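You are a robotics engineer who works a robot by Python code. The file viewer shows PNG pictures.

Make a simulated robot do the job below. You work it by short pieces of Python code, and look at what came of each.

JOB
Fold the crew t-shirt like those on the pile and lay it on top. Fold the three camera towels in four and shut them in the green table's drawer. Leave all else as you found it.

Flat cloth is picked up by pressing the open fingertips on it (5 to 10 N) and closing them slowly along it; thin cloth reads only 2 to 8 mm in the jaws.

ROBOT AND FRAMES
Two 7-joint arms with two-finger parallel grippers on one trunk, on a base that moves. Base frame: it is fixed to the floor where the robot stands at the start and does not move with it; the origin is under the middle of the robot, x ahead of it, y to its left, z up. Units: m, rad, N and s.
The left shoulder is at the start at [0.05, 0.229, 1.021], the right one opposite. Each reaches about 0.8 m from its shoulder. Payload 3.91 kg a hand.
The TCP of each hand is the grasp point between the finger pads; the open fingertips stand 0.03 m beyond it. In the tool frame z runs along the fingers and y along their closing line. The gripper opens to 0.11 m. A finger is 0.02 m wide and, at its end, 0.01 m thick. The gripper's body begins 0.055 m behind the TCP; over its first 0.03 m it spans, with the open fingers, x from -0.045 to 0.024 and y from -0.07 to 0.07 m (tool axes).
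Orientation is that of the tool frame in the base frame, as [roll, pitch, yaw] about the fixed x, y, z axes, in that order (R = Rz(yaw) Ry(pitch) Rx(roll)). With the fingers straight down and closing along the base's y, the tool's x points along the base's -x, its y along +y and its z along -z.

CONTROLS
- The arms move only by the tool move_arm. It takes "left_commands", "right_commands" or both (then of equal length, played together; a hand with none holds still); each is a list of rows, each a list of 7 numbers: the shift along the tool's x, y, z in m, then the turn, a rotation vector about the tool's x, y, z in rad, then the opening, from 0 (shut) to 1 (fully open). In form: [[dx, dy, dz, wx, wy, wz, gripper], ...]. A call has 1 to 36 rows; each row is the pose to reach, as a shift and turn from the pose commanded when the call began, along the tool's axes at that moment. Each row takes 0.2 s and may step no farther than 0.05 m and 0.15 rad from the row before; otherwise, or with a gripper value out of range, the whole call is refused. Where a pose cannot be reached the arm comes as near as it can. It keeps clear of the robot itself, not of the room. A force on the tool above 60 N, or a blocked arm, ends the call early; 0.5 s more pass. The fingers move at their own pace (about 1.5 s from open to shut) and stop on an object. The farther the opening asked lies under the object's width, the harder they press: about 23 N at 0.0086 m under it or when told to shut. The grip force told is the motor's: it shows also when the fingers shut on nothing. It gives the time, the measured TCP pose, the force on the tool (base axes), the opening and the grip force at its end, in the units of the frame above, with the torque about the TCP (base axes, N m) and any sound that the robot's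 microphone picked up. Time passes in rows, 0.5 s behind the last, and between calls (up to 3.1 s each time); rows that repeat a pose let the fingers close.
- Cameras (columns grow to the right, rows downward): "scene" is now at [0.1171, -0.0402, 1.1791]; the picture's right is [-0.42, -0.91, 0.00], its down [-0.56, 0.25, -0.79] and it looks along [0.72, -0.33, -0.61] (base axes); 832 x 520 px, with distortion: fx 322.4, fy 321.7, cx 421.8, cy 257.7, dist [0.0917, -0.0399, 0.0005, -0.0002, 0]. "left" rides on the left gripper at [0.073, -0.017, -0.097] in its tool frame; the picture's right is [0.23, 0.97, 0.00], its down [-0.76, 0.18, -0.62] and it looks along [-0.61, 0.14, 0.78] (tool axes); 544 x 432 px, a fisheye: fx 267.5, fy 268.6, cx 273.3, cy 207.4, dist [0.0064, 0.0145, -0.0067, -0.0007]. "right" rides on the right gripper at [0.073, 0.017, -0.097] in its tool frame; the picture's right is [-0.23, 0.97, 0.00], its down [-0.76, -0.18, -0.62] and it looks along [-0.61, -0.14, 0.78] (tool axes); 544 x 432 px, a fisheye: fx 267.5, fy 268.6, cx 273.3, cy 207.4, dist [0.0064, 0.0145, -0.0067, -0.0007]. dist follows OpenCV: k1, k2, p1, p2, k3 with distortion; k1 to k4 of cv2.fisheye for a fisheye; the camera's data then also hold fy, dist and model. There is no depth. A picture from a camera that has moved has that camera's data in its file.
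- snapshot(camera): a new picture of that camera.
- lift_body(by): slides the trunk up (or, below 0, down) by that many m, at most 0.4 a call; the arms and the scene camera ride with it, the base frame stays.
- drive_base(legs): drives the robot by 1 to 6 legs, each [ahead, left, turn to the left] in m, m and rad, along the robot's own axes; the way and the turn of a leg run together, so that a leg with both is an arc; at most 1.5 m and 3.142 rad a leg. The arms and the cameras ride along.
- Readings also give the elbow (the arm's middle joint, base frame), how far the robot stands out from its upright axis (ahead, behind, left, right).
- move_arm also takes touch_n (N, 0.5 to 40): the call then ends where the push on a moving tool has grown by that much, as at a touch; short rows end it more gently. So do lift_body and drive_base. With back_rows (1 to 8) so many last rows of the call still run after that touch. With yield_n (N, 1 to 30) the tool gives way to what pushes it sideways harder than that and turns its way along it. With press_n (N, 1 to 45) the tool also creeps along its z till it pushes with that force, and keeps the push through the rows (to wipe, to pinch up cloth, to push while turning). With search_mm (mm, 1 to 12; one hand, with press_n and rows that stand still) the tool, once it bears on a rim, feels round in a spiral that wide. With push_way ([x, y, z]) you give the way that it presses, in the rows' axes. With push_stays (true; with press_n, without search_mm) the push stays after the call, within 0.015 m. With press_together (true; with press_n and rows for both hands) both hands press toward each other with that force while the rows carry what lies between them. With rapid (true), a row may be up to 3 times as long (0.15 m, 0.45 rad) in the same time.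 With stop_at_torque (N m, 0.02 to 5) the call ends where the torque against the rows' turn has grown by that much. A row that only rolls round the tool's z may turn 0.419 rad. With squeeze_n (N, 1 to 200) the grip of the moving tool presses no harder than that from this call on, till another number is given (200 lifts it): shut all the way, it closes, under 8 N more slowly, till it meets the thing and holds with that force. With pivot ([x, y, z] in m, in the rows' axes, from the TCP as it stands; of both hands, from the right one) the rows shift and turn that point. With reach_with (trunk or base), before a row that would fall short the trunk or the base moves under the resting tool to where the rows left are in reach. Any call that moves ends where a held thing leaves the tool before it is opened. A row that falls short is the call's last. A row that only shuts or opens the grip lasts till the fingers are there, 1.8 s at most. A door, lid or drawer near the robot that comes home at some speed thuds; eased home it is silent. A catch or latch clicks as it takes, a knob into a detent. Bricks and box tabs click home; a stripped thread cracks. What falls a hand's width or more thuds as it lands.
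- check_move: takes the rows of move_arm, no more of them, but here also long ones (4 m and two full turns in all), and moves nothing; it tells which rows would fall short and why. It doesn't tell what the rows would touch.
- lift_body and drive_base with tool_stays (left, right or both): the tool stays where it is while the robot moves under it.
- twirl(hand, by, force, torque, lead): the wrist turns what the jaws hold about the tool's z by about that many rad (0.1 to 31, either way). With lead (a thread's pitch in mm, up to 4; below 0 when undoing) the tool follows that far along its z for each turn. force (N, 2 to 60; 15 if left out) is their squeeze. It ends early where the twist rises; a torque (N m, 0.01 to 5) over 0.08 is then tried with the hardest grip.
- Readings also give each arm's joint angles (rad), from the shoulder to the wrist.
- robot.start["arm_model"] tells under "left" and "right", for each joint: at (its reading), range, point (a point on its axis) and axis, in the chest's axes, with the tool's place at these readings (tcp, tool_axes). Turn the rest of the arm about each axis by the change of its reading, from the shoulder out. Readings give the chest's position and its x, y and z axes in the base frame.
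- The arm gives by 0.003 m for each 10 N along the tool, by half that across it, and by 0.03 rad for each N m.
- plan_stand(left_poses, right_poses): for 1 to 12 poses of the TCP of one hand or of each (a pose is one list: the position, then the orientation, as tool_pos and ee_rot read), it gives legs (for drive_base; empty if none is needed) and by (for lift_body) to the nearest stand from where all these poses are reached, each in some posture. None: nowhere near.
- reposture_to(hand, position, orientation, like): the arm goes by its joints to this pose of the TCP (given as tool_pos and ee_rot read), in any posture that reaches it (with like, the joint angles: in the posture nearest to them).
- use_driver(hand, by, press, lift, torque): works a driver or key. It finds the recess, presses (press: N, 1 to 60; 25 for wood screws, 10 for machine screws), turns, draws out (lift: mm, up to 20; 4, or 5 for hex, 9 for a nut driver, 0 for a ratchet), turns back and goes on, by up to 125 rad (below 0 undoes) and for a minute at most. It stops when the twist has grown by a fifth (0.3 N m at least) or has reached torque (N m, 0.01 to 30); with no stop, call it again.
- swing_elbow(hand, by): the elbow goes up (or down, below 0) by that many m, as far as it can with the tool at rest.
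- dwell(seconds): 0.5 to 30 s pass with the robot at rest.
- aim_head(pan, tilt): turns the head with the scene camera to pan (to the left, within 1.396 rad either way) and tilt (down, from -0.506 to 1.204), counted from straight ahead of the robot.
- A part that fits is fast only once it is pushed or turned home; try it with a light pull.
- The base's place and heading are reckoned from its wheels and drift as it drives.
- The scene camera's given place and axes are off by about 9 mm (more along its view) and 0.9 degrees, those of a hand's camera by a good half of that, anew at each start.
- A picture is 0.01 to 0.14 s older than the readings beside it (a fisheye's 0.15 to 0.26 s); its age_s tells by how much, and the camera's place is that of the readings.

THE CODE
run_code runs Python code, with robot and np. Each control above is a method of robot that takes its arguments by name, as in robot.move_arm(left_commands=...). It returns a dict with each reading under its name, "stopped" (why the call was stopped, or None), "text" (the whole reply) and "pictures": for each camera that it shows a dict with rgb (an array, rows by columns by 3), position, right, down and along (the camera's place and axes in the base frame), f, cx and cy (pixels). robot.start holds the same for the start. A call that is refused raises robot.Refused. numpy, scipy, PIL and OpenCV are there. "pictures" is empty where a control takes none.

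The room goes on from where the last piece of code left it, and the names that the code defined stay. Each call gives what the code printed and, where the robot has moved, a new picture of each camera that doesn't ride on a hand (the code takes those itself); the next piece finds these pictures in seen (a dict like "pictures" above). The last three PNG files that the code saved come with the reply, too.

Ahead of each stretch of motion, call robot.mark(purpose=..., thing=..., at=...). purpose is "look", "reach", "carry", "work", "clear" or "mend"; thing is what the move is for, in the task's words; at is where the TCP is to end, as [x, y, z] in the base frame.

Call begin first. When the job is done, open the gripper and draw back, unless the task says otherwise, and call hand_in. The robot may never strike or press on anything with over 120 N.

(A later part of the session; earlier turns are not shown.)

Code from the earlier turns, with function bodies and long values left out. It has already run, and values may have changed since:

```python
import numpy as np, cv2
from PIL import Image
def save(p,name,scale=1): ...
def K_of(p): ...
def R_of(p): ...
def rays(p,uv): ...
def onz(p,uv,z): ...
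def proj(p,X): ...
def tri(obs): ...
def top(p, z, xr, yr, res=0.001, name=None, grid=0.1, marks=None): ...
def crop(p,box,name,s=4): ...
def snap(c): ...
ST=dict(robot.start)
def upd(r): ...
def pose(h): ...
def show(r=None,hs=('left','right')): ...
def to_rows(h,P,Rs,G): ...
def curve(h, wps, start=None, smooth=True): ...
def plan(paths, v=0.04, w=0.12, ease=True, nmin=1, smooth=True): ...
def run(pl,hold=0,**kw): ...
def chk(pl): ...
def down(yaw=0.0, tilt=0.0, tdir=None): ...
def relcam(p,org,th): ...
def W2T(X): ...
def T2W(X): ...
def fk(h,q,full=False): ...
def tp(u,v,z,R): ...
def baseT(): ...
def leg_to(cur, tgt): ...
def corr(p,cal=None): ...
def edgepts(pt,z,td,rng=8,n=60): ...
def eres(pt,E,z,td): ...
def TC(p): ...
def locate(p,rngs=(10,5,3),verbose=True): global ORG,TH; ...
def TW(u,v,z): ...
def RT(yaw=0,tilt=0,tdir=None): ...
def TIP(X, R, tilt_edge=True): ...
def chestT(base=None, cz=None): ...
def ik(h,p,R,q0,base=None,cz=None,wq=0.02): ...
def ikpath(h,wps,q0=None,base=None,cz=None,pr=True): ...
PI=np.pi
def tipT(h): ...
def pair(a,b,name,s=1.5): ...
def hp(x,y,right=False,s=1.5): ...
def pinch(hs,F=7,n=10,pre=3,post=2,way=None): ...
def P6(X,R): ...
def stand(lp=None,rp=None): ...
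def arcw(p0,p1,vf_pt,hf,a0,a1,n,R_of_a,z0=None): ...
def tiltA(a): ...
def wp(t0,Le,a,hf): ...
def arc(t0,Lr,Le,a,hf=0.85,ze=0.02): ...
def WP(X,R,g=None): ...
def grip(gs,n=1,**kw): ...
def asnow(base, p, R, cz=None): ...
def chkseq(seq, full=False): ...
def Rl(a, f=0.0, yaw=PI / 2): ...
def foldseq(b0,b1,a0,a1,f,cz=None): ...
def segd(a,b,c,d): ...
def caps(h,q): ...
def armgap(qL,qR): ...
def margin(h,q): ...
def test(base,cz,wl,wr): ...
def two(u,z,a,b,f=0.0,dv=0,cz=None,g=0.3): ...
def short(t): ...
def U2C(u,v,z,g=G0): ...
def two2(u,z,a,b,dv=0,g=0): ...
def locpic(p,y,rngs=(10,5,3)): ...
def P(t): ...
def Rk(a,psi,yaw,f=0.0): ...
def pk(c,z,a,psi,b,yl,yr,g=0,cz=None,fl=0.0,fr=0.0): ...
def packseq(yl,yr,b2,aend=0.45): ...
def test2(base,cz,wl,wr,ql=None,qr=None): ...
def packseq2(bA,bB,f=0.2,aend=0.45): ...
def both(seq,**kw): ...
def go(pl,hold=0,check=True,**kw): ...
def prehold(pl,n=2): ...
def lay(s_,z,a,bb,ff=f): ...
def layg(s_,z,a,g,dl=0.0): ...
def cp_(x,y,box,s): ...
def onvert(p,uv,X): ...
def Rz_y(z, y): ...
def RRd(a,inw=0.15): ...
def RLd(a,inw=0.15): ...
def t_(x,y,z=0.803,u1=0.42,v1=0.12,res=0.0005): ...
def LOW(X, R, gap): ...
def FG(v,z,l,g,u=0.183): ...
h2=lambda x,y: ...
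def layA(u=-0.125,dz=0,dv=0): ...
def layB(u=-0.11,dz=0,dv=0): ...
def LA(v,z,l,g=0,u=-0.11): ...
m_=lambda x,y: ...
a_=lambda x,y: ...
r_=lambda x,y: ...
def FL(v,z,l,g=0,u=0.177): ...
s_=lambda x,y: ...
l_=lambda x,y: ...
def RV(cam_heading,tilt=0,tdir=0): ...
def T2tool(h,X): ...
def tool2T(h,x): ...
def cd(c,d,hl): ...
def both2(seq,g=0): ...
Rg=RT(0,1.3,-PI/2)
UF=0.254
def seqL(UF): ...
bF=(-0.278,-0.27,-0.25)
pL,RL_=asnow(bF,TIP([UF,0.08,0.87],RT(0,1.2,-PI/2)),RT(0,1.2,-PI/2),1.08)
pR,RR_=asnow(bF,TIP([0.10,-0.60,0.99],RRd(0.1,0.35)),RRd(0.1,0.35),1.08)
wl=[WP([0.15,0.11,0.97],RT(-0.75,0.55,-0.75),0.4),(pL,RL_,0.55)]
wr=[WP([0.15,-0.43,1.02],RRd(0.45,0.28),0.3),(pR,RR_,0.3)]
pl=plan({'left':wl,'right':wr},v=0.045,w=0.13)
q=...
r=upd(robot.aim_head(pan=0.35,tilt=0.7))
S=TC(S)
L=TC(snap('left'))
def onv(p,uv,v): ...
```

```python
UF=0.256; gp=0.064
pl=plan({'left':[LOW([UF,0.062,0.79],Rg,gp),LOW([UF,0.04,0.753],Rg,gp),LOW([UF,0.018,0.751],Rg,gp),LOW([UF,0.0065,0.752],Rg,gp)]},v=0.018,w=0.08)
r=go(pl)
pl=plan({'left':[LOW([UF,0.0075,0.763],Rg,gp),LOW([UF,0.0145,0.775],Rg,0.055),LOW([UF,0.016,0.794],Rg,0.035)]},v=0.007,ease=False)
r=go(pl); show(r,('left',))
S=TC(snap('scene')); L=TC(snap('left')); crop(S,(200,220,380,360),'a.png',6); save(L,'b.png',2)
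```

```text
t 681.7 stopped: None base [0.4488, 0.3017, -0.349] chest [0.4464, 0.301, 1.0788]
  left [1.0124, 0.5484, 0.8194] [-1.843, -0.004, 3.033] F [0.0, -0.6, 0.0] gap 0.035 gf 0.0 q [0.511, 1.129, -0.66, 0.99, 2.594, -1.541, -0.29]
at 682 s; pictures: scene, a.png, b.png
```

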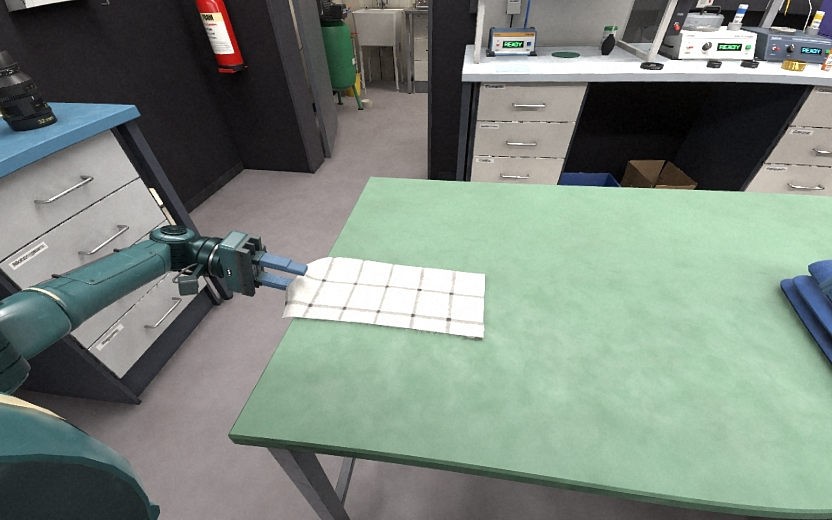

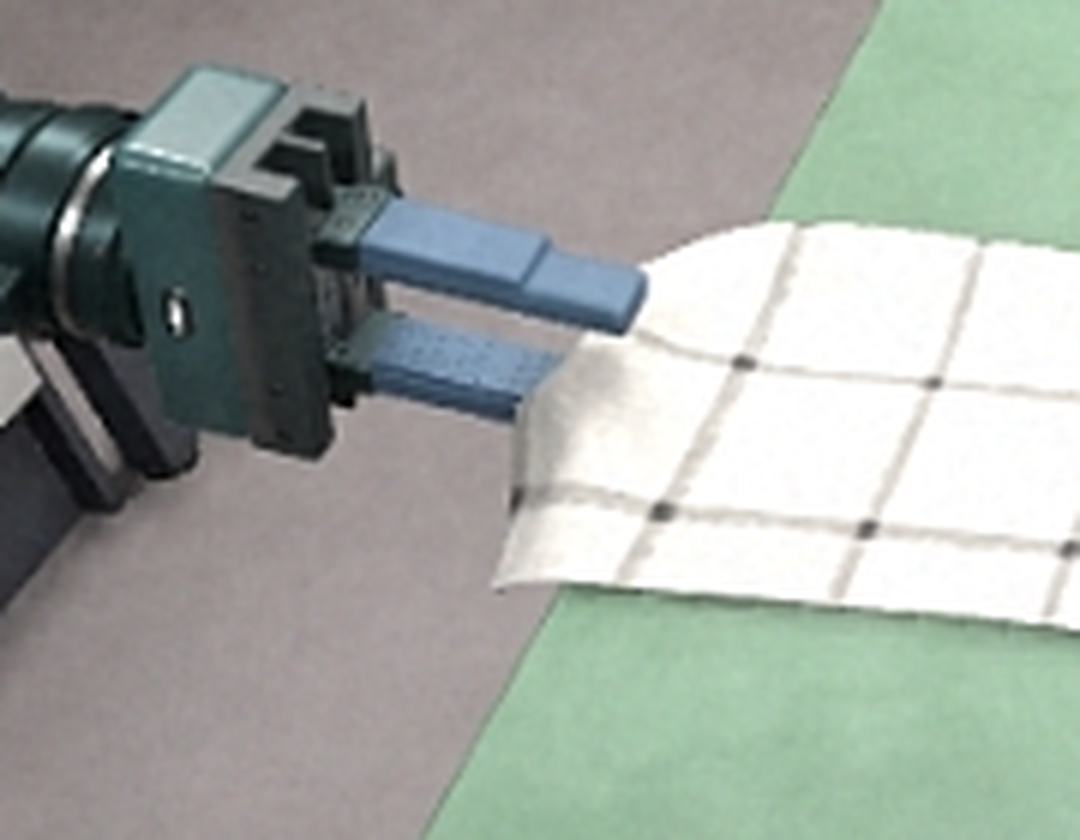

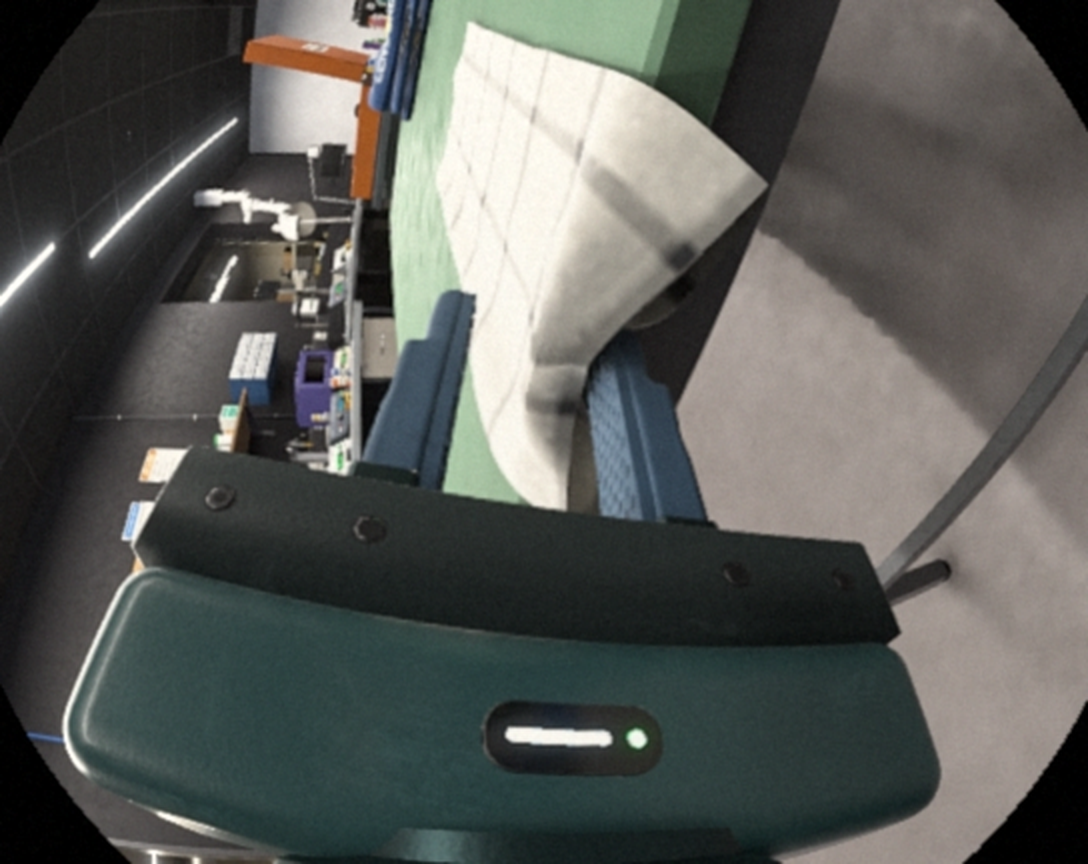

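```python
crop(L,(240,110,380,260),'a.png',7)
im=np.array(Image.open('a.png')).astype(float)/255; Image.fromarray((im**0.55*255).astype(np.uint8)).save('a.png')
```

```text
at 682 s; pictures: a.png
```

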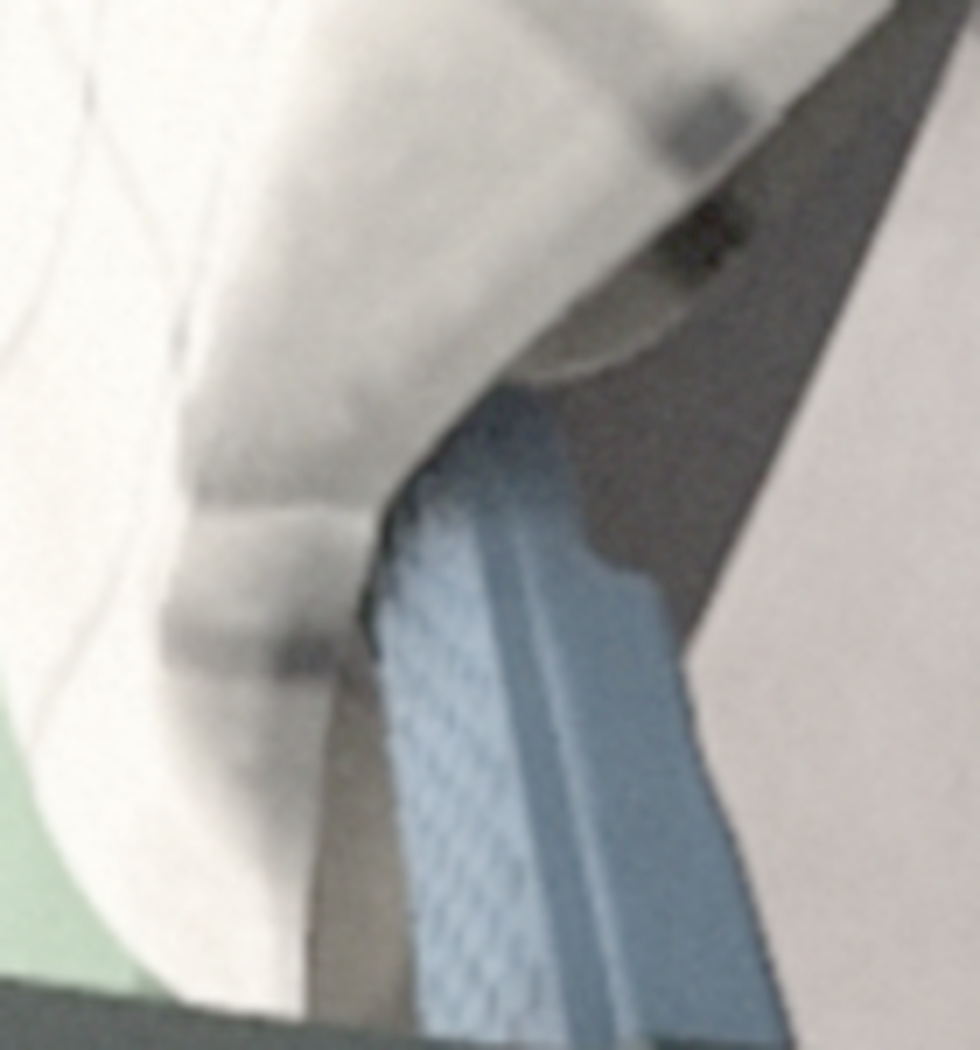

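```python
pl=plan({'left':[LOW([UF,0.0135,0.798],Rg,0.018),LOW([UF,0.012,0.801],Rg,0.004)]},v=0.004,ease=False,nmin=4)
r=go(pl,check=False); r=grip({'left':0.0}); show(r,('left',))
L0=TC(snap('left'))
robot.mark(purpose='work',thing='white camera towel',at=list(map(float,FL(-0.279,0.82,-0.85,0,UF)[0])))
r=go(plan({'left':[FL(0.006,0.83,1.15,0,UF),FL(-0.008,0.86,0.95,0,UF)]},v=0.02,w=0.11)); show(r,('left',))
S=TC(snap('scene')); L=TC(snap('left')); crop(S,(200,180,500,360),'a.png',4); pair(L0,L,'b.png',1.6)
```

```text
t 683.4 stopped: None base [0.4488, 0.3017, -0.349] chest [0.4463, 0.301, 1.079]
  left [1.013, 0.5481, 0.8103] [-1.834, -0.001, 3.034] F [0.4, -0.2, 0.0] gap 0.0118 gf 20.3 q [0.48, 1.084, -0.583, 0.953, 2.536, -1.569, -0.29]
t 685.0 stopped: None base [0.4488, 0.3017, -0.349] chest [0.4463, 0.3011, 1.0789]
  left [1.0102, 0.5249, 0.8776] [-2.196, 0.0, 3.033] F [0.1, -0.3, -0.3] gap 0.0118 gf 19.9 q [0.59, 1.295, -0.616, 1.372, 2.292, -1.372, 0.08]
at 685 s; pictures: scene, a.png, b.png
```

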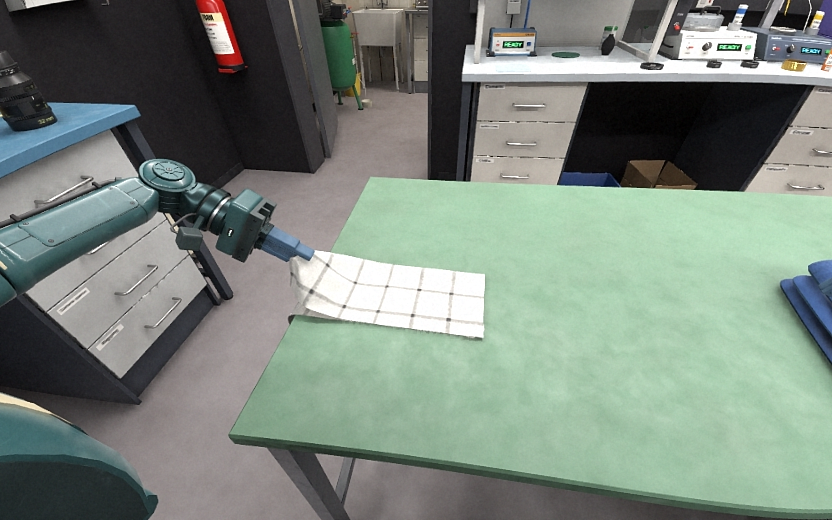

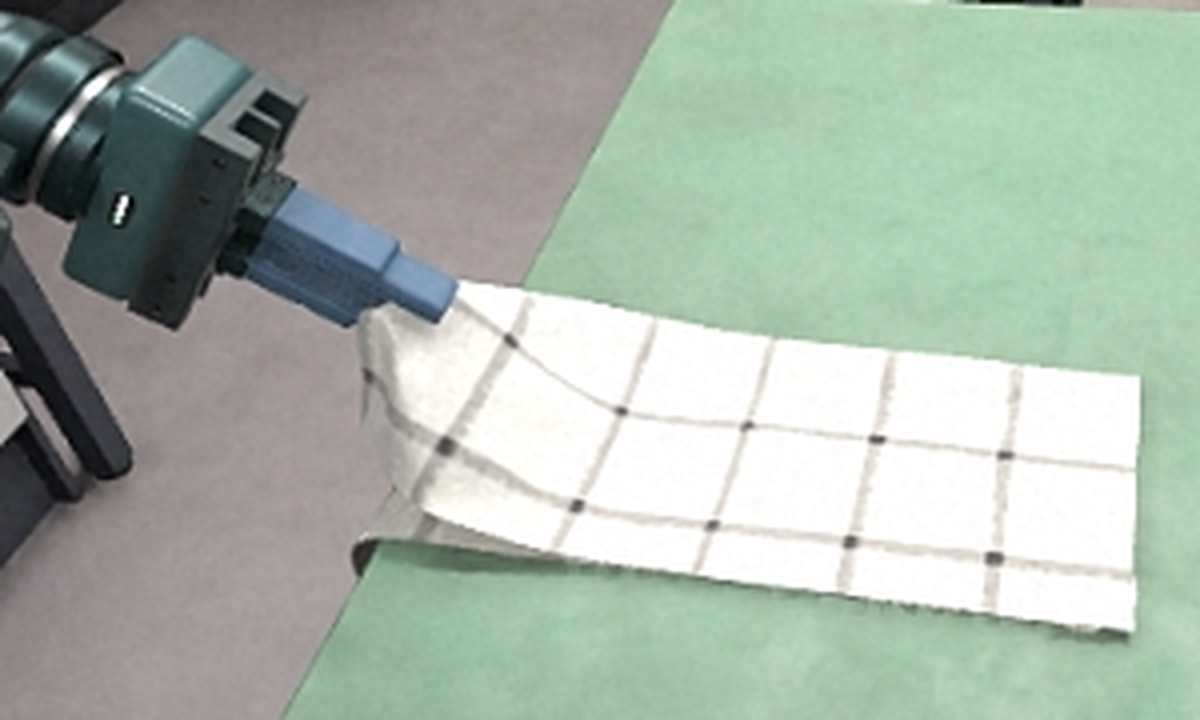

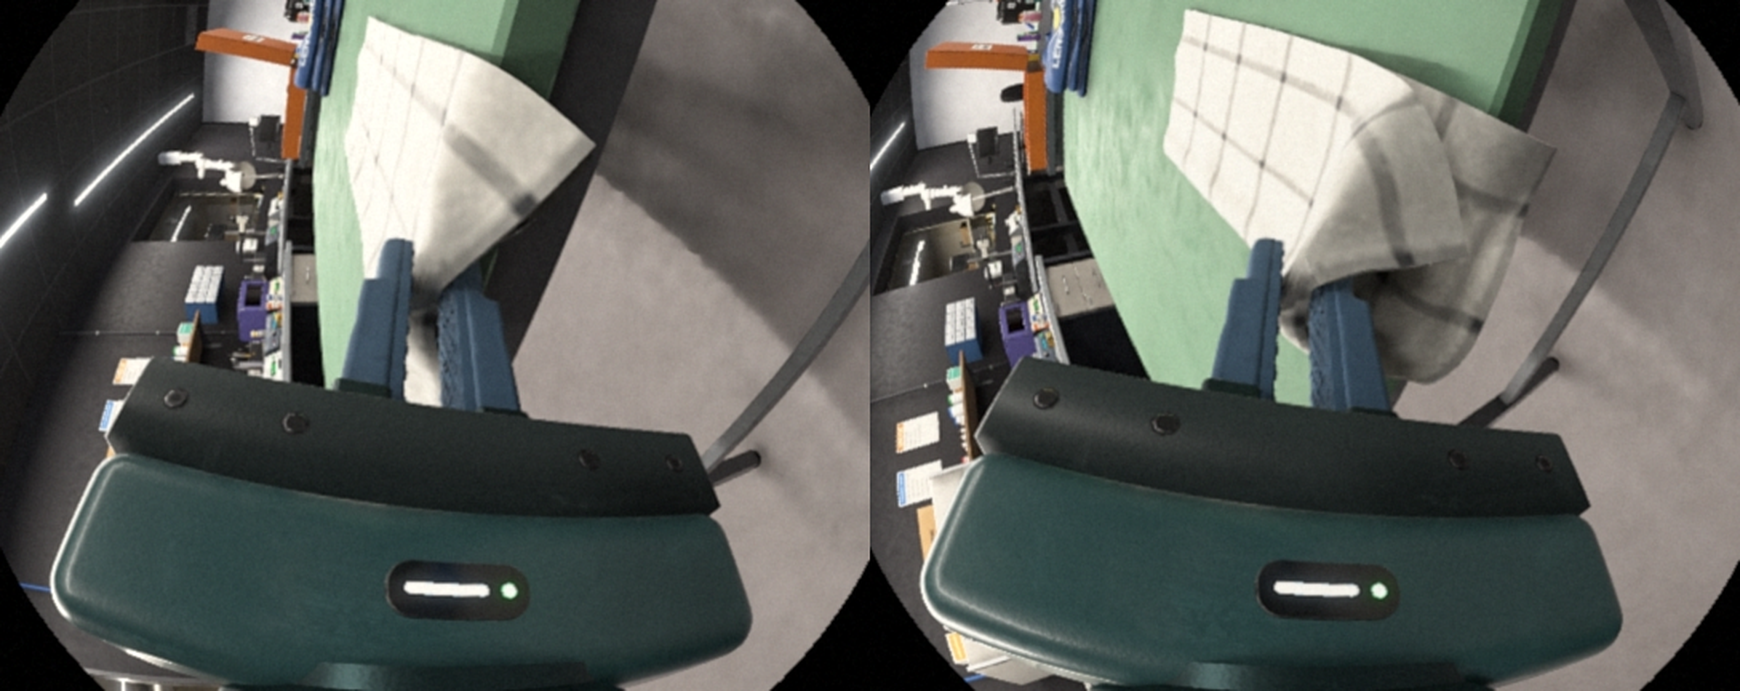

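```python
bl=(240,60,450,260)
crop(L,bl,'a.png',5); im=np.array(Image.open('a.png')).astype(float)/255; Image.fromarray((im**0.7*255).astype(np.uint8)).save('a.png')
bs=(275,240,345,335); crop(S,bs,'b.png',10)
Rr=TC(snap('right')); save(Rr,'c.png',2)
```

```text
at 686 s; pictures: a.png, b.png, c.png
```

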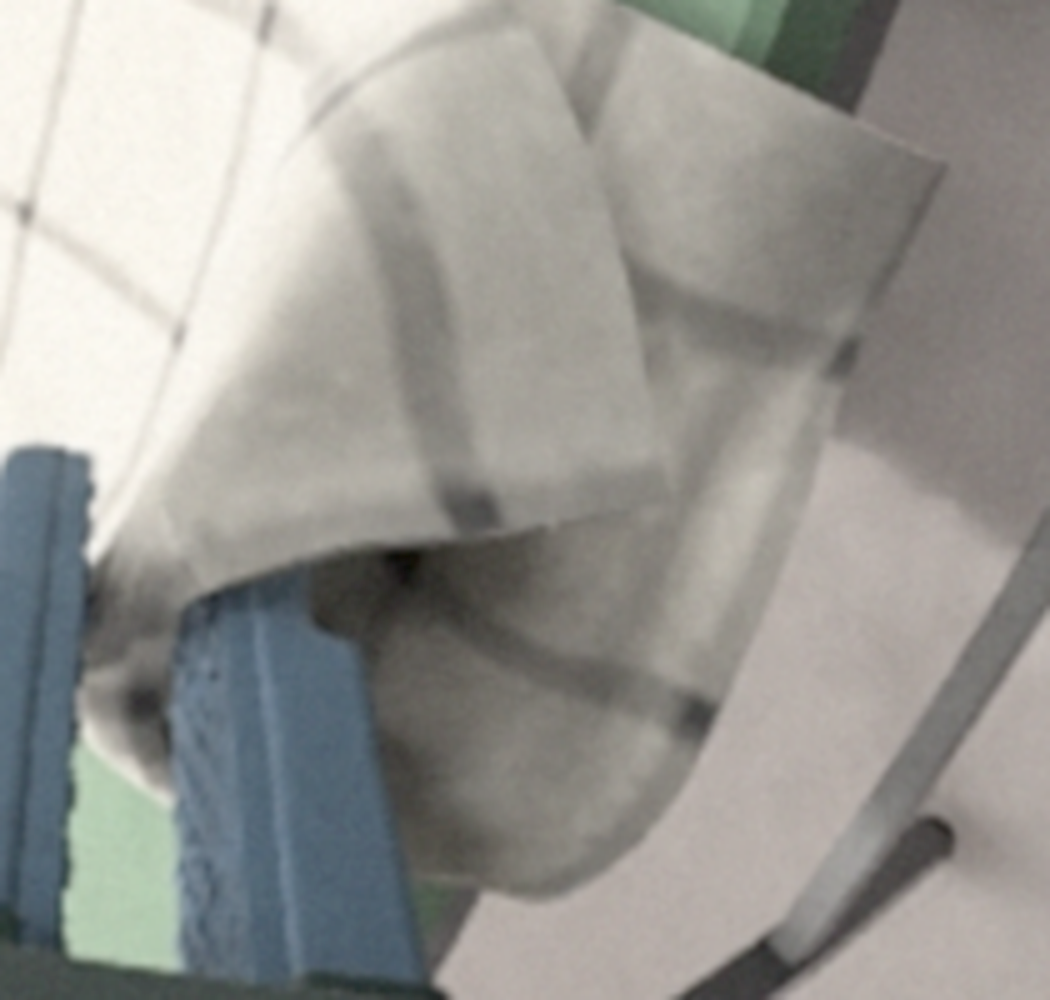

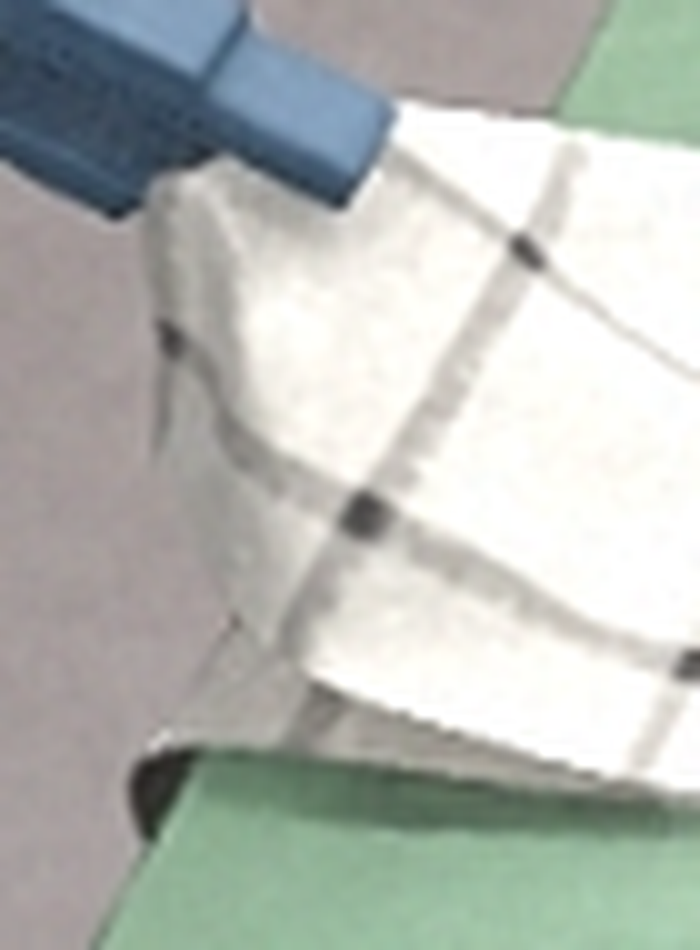

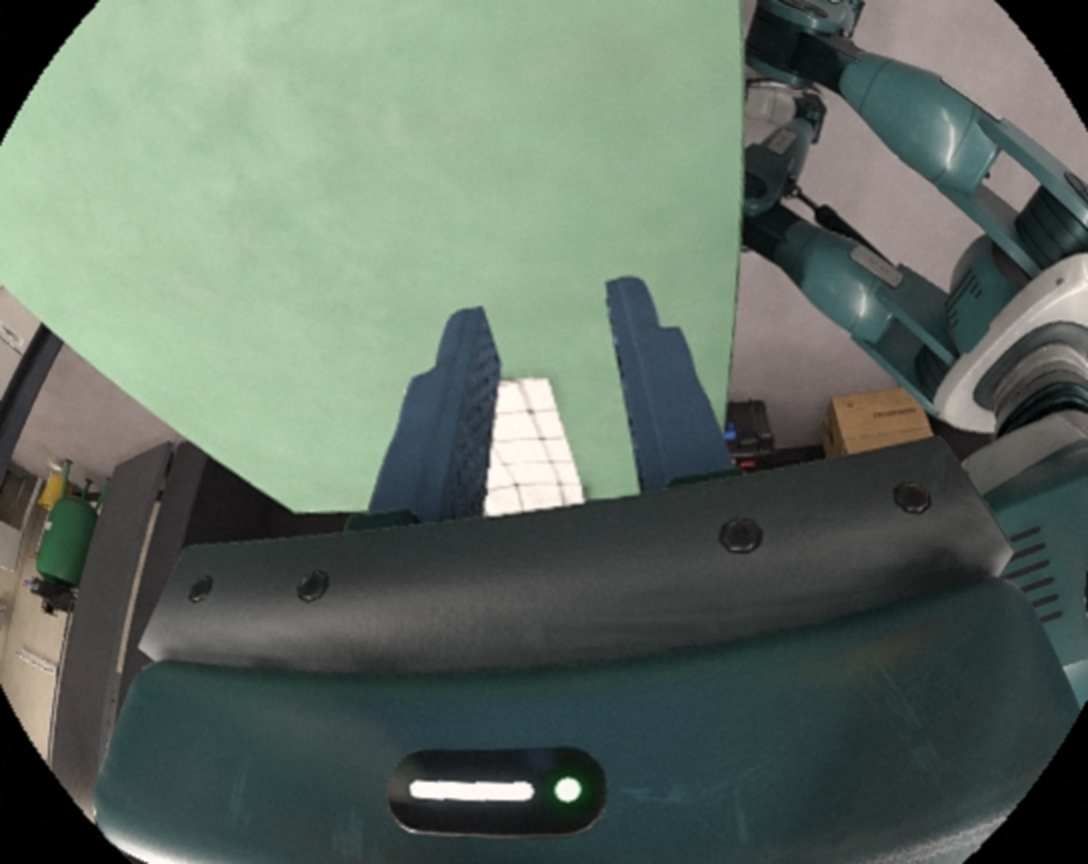

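```python
print('bottom corner',tri([(S,cp_(150,843,bs,10)),(L,cp_(945,163,bl,5))]))
for v in (0.005,0.012,0.02): print(v,onv(L,[cp_(945,163,bl,5),cp_(845,365,bl,5),cp_(705,720,bl,5)],v).round(3).tolist())
robot.mark(purpose='mend',thing='white camera towel',at=list(map(float,LOW([UF,0.04,0.753],Rg,gp)[0])))
r=go(plan({'left':[FL(0.006,0.83,1.15,0,UF),(LOW([UF,0.013,0.800],Rg,0.0118)[0],Rg,0)]},v=0.02,w=0.11))
r=grip({'left':0.25})
r=go(plan({'left':[LOW([UF,0.028,0.788],Rg,0.04),LOW([UF,0.045,0.768],Rg,0.06),LOW([UF,0.042,0.75],Rg,0.068)]},v=0.012,w=0.1)); show(r,('left',))
S=TC(snap('scene')); L=TC(snap('left')); crop(S,(220,220,400,360),'a.png',6)
im=L['rgb'].astype(float)/255; Image.fromarray((im**0.6*255).astype(np.uint8)).resize((1088,864),Image.LANCZOS).save('b.png')
```

```text
bottom corner (array([0.18889487, 0.01836273, 0.76820636]), [0.0020936612728815604, 0.0020936612728815096])
0.005 [[0.192, 0.005, 0.736], [0.229, 0.005, 0.74], [0.309, 0.005, 0.719]]
0.012 [[0.191, 0.012, 0.755], [0.225, 0.012, 0.758], [0.298, 0.012, 0.739]]
0.02 [[0.19, 0.02, 0.776], [0.22, 0.02, 0.779], [0.285, 0.02, 0.762]]
t 689.2 stopped: None base [0.4488, 0.3017, -0.349] chest [0.4463, 0.301, 1.079]
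  left [1.015, 0.5696, 0.7913] [-1.84, 0.002, 3.037] F [0.3, -0.3, 0.0] gap 0.0683 gf 0.0 q [0.511, 1.028, -0.564, 0.792, 2.471, -1.665, -0.353]
at 689 s; pictures: scene, a.png, b.png
```

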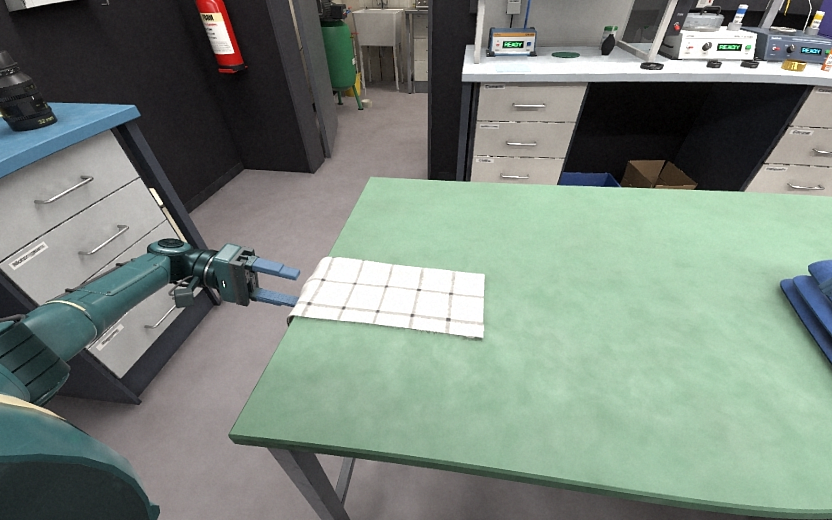

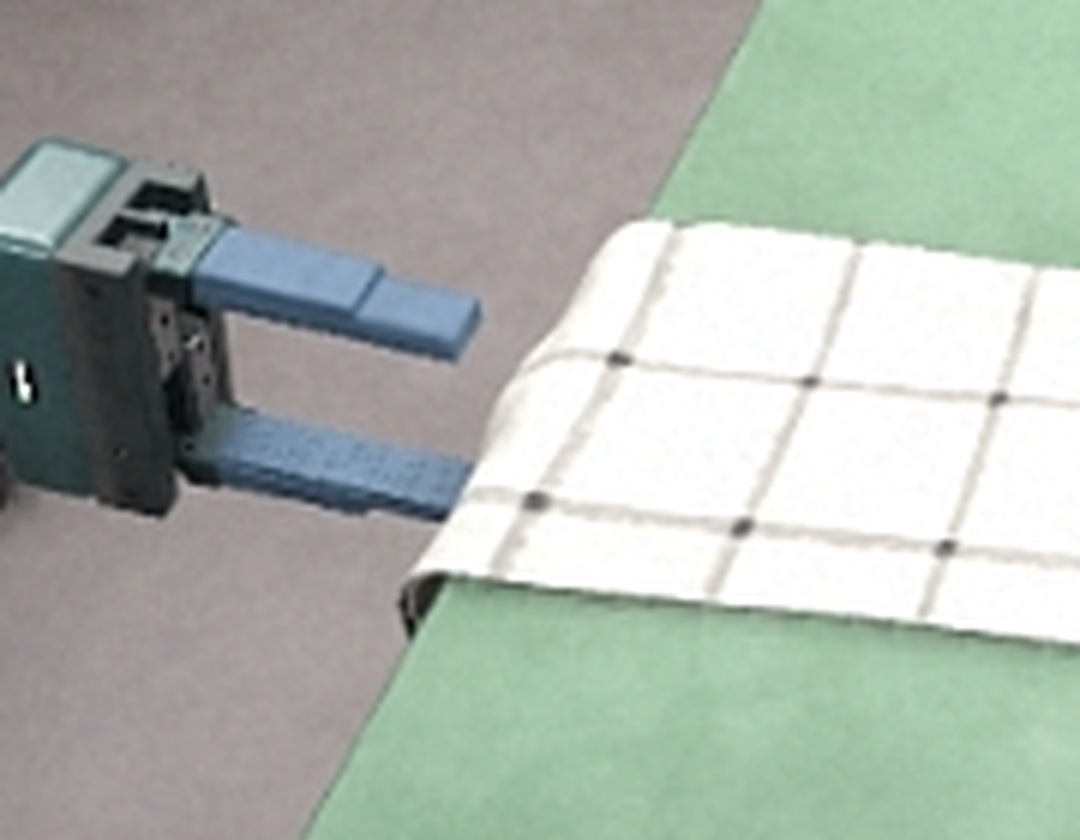

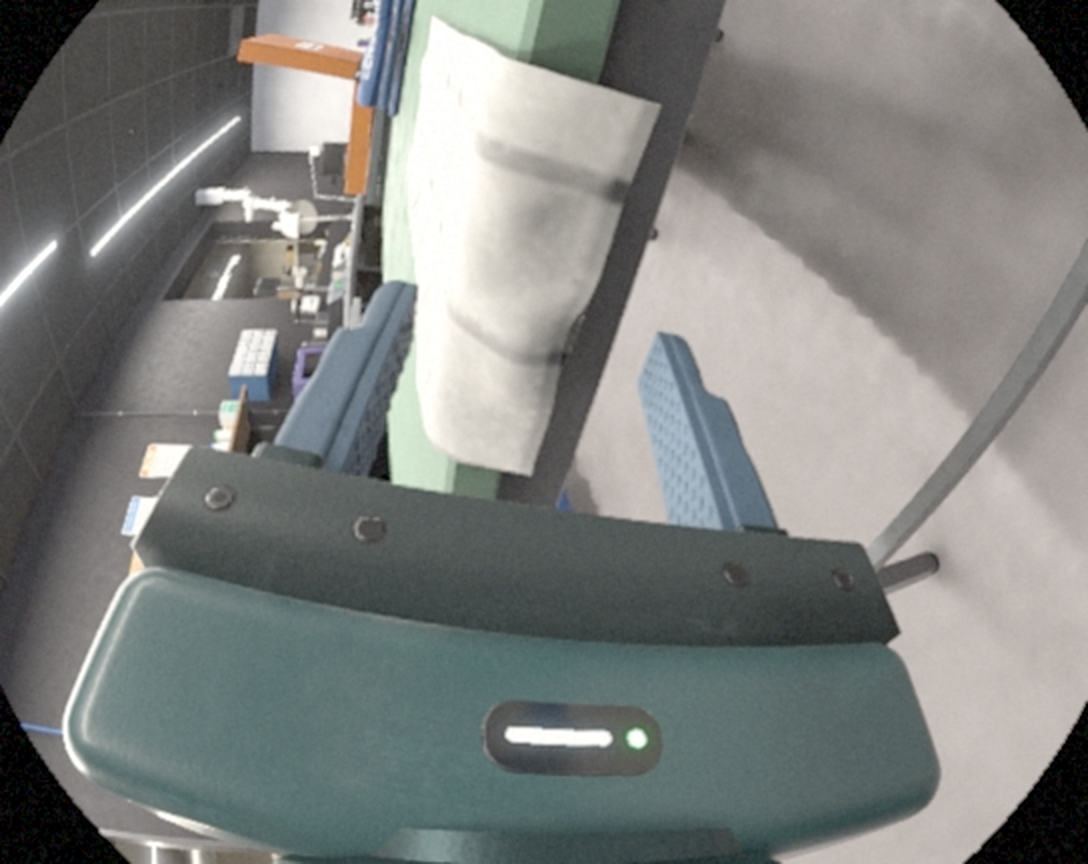

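```python
for v in (0,-0.02,-0.04): 
    print(v,'now',onv(L,[h2(725,2),h2(660,205),h2(575,462)],v).round(3).tolist(),'| before',onv(L0,[(410,1),(322,222)],v).round(3).tolist())
print('table lower edge',onv(L,[h2(617,5),h2(600,80),h2(495,495)],0.001).round(3).tolist(),'top edge',onv(L,[h2(542,5),h2(530,58),h2(453,485)],0.001).round(3).tolist())
for v in (0.01,0.018): print('edge',v,onv(L,[h2(660,104),h2(628,192),h2(590,300),h2(562,360),h2(533,473)],v).round(3).tolist())
print('corner',tri([(S,cp_(412,636,(220,220),6)),(L,h2(660,104))]))
S_=S; crop(S,(215,400,400,520),'a.png',5)
```

```text
0 now [[0.152, 0.0, 0.745], [0.221, 0.0, 0.744], [0.338, 0.0, 0.742]] | before [[0.144, 0.0, 0.748], [0.307, 0.0, 0.748]]
-0.02 now [[0.148, -0.02, 0.733], [0.227, -0.02, 0.733], [0.359, -0.02, 0.73]] | before [[0.137, -0.02, 0.732], [0.326, -0.02, 0.732]]
-0.04 now [[0.144, -0.04, 0.721], [0.232, -0.04, 0.721], [0.38, -0.04, 0.717]] | before [[0.131, -0.04, 0.716], [0.345, -0.04, 0.715]]
table lower edge [[0.165, 0.001, 0.777], [0.187, 0.001, 0.776], [0.357, 0.001, 0.775]] top edge [[0.17, 0.001, 0.797], [0.186, 0.001, 0.797], [0.349, 0.001, 0.795]]
edge 0.01 [[0.189, 0.01, 0.761], [0.217, 0.01, 0.762], [0.254, 0.01, 0.764], [0.278, 0.01, 0.767], [0.333, 0.01, 0.765]]
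edge 0.018 [[0.189, 0.018, 0.765], [0.215, 0.018, 0.766], [0.25, 0.018, 0.768], [0.272, 0.018, 0.771], [0.325, 0.018, 0.769]]
corner (array([0.18697971, 0.02138477, 0.76563678]), [0.0017383465137425348, 0.0017383465137425275])
at 689 s; pictures: a.png
```

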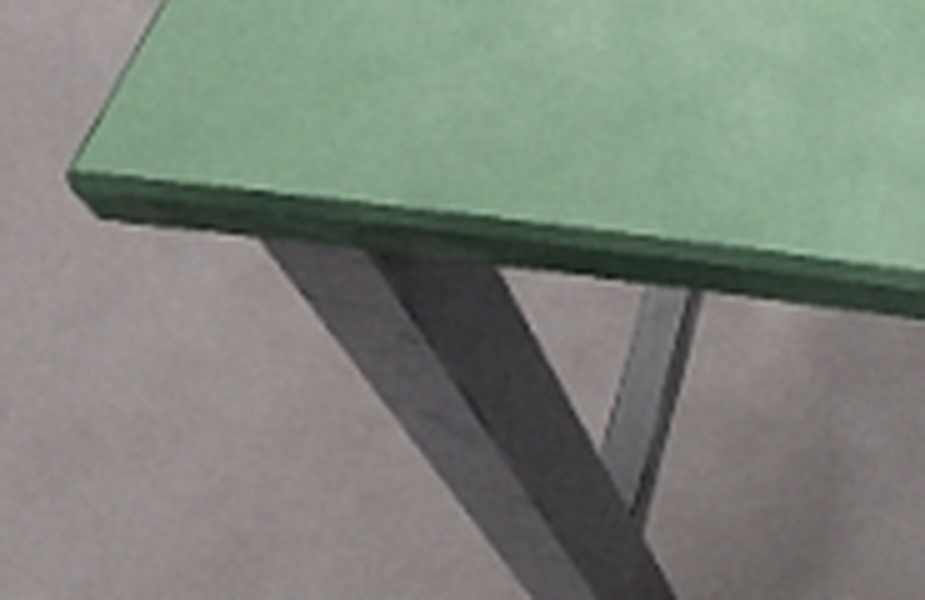

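```python
robot.mark(purpose='reach',thing='white camera towel',at=list(map(float,LOW([UF,0.014,0.799],Rg,0.005)[0])))
gp=0.068
r=go(plan({'left':[LOW([UF,0.018,0.750],Rg,gp),LOW([UF,-0.006,0.751],Rg,gp)]},v=0.012,ease=False),touch_n=3)
print(r['stopped'],r['left_contact_force'])
L1=TC(snap('left'))
if not r['stopped']:
    r=go(plan({'left':[LOW([UF,-0.005,0.760],Rg,gp),LOW([UF,0.001,0.768],Rg,gp),LOW([UF,0.0085,0.776],Rg,0.062),LOW([UF,0.012,0.789],Rg,0.05),LOW([UF,0.015,0.797],Rg,0.04)]},v=0.006,ease=False)); show(r,('left',))
S=TC(snap('scene')); L=TC(snap('left')); crop(S,(220,220,400,360),'a.png',6)
def gam(p,box,name,s,g=0.65):
    im=Image.fromarray(((p['rgb'].astype(float)/255)**g*255).astype(np.uint8)).crop(box); im.resize((im.width*s,im.height*s),Image.LANCZOS).save(name)
gam(L1,(190,30,420,270),'b.png',4); gam(L,(190,30,420,270),'c.png',4)
```

```text
None [0.8, 0.1, -0.2]
t 694.3 stopped: None base [0.4488, 0.3017, -0.349] chest [0.4459, 0.3013, 1.0803]
  left [1.0131, 0.5467, 0.823] [-1.846, 0.0, 3.032] F [0.2, -0.3, -0.2] gap 0.0398 gf 0.0 q [0.469, 1.103, -0.553, 0.998, 2.524, -1.555, -0.253]
at 694 s; pictures: scene, a.png, b.png, c.png
```

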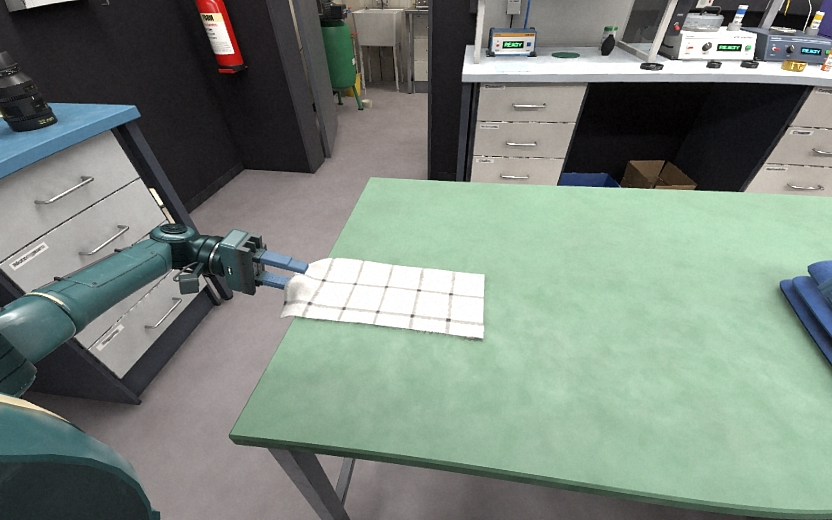

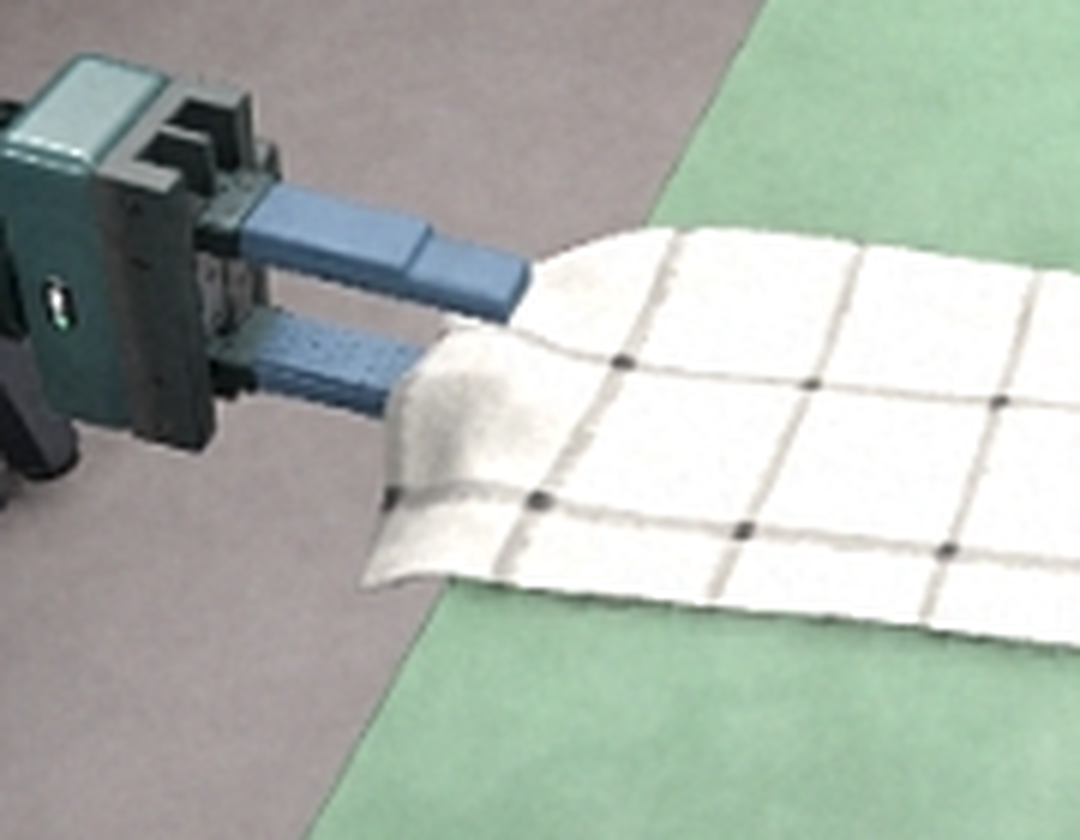

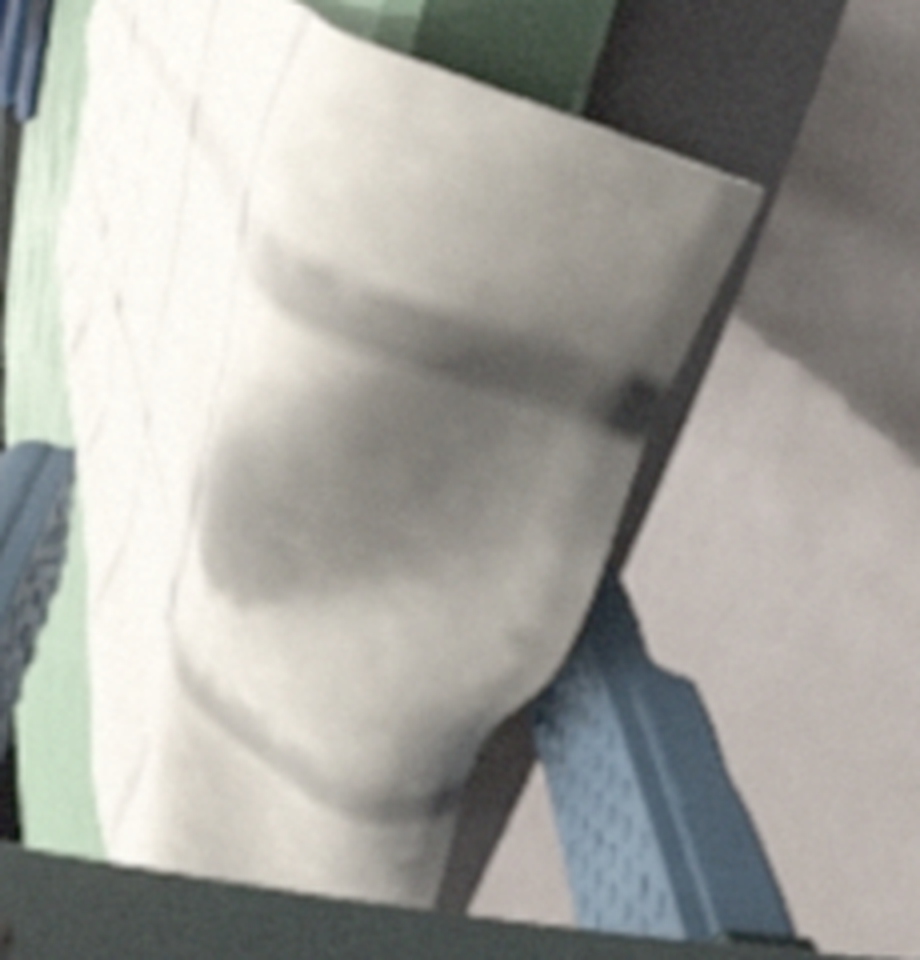

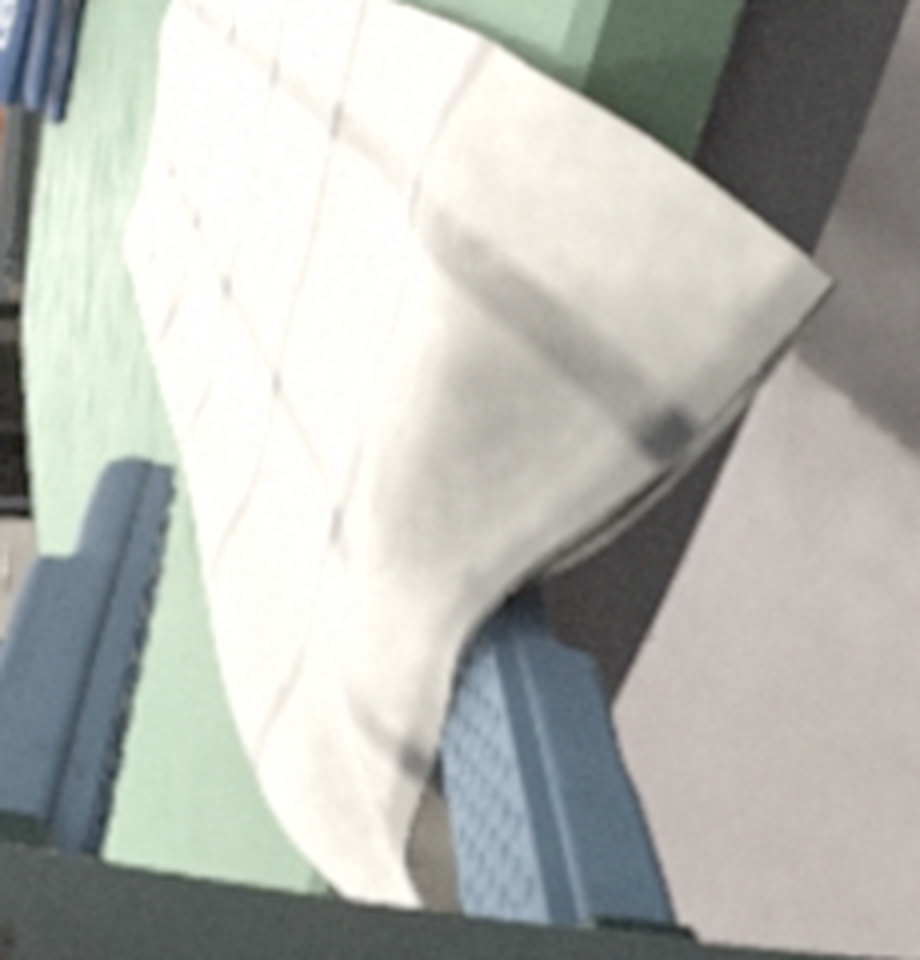

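```python
pl=plan({'left':[LOW([UF,0.015,0.799],Rg,0.02),LOW([UF,0.015,0.801],Rg,0.004)]},v=0.004,ease=False,nmin=5)
r=go(pl,check=False); r=grip({'left':0.0}); show(r,('left',))
robot.mark(purpose='work',thing='white camera towel',at=list(map(float,FL(-0.279,0.82,-0.85,0,UF)[0])))
r=go(plan({'left':[FL(0.008,0.83,1.15,0,UF),FL(-0.008,0.86,0.95,0,UF)]},v=0.02,w=0.11)); show(r,('left',))
S=TC(snap('scene')); L=TC(snap('left')); crop(S,(200,180,500,360),'a.png',4); gam(L,(190,0,460,270),'b.png',4)
```

```text
t 697.0 stopped: None base [0.4488, 0.3017, -0.349] chest [0.4458, 0.3013, 1.0803]
  left [1.0132, 0.5517, 0.8123] [-1.839, 0.0, 3.03] F [0.4, -0.1, 0.1] gap 0.0027 gf 23.7 q [0.475, 1.079, -0.555, 0.944, 2.513, -1.585, -0.284]
t 698.5 stopped: None base [0.4488, 0.3017, -0.349] chest [0.4458, 0.3013, 1.0803]
  left [1.01, 0.5244, 0.8776] [-2.194, -0.004, 3.031] F [0.6, -0.1, 0.1] gap 0.0027 gf 22.9 q [0.572, 1.285, -0.59, 1.368, 2.279, -1.382, 0.086]
at 698 s; pictures: scene, a.png, b.png
```

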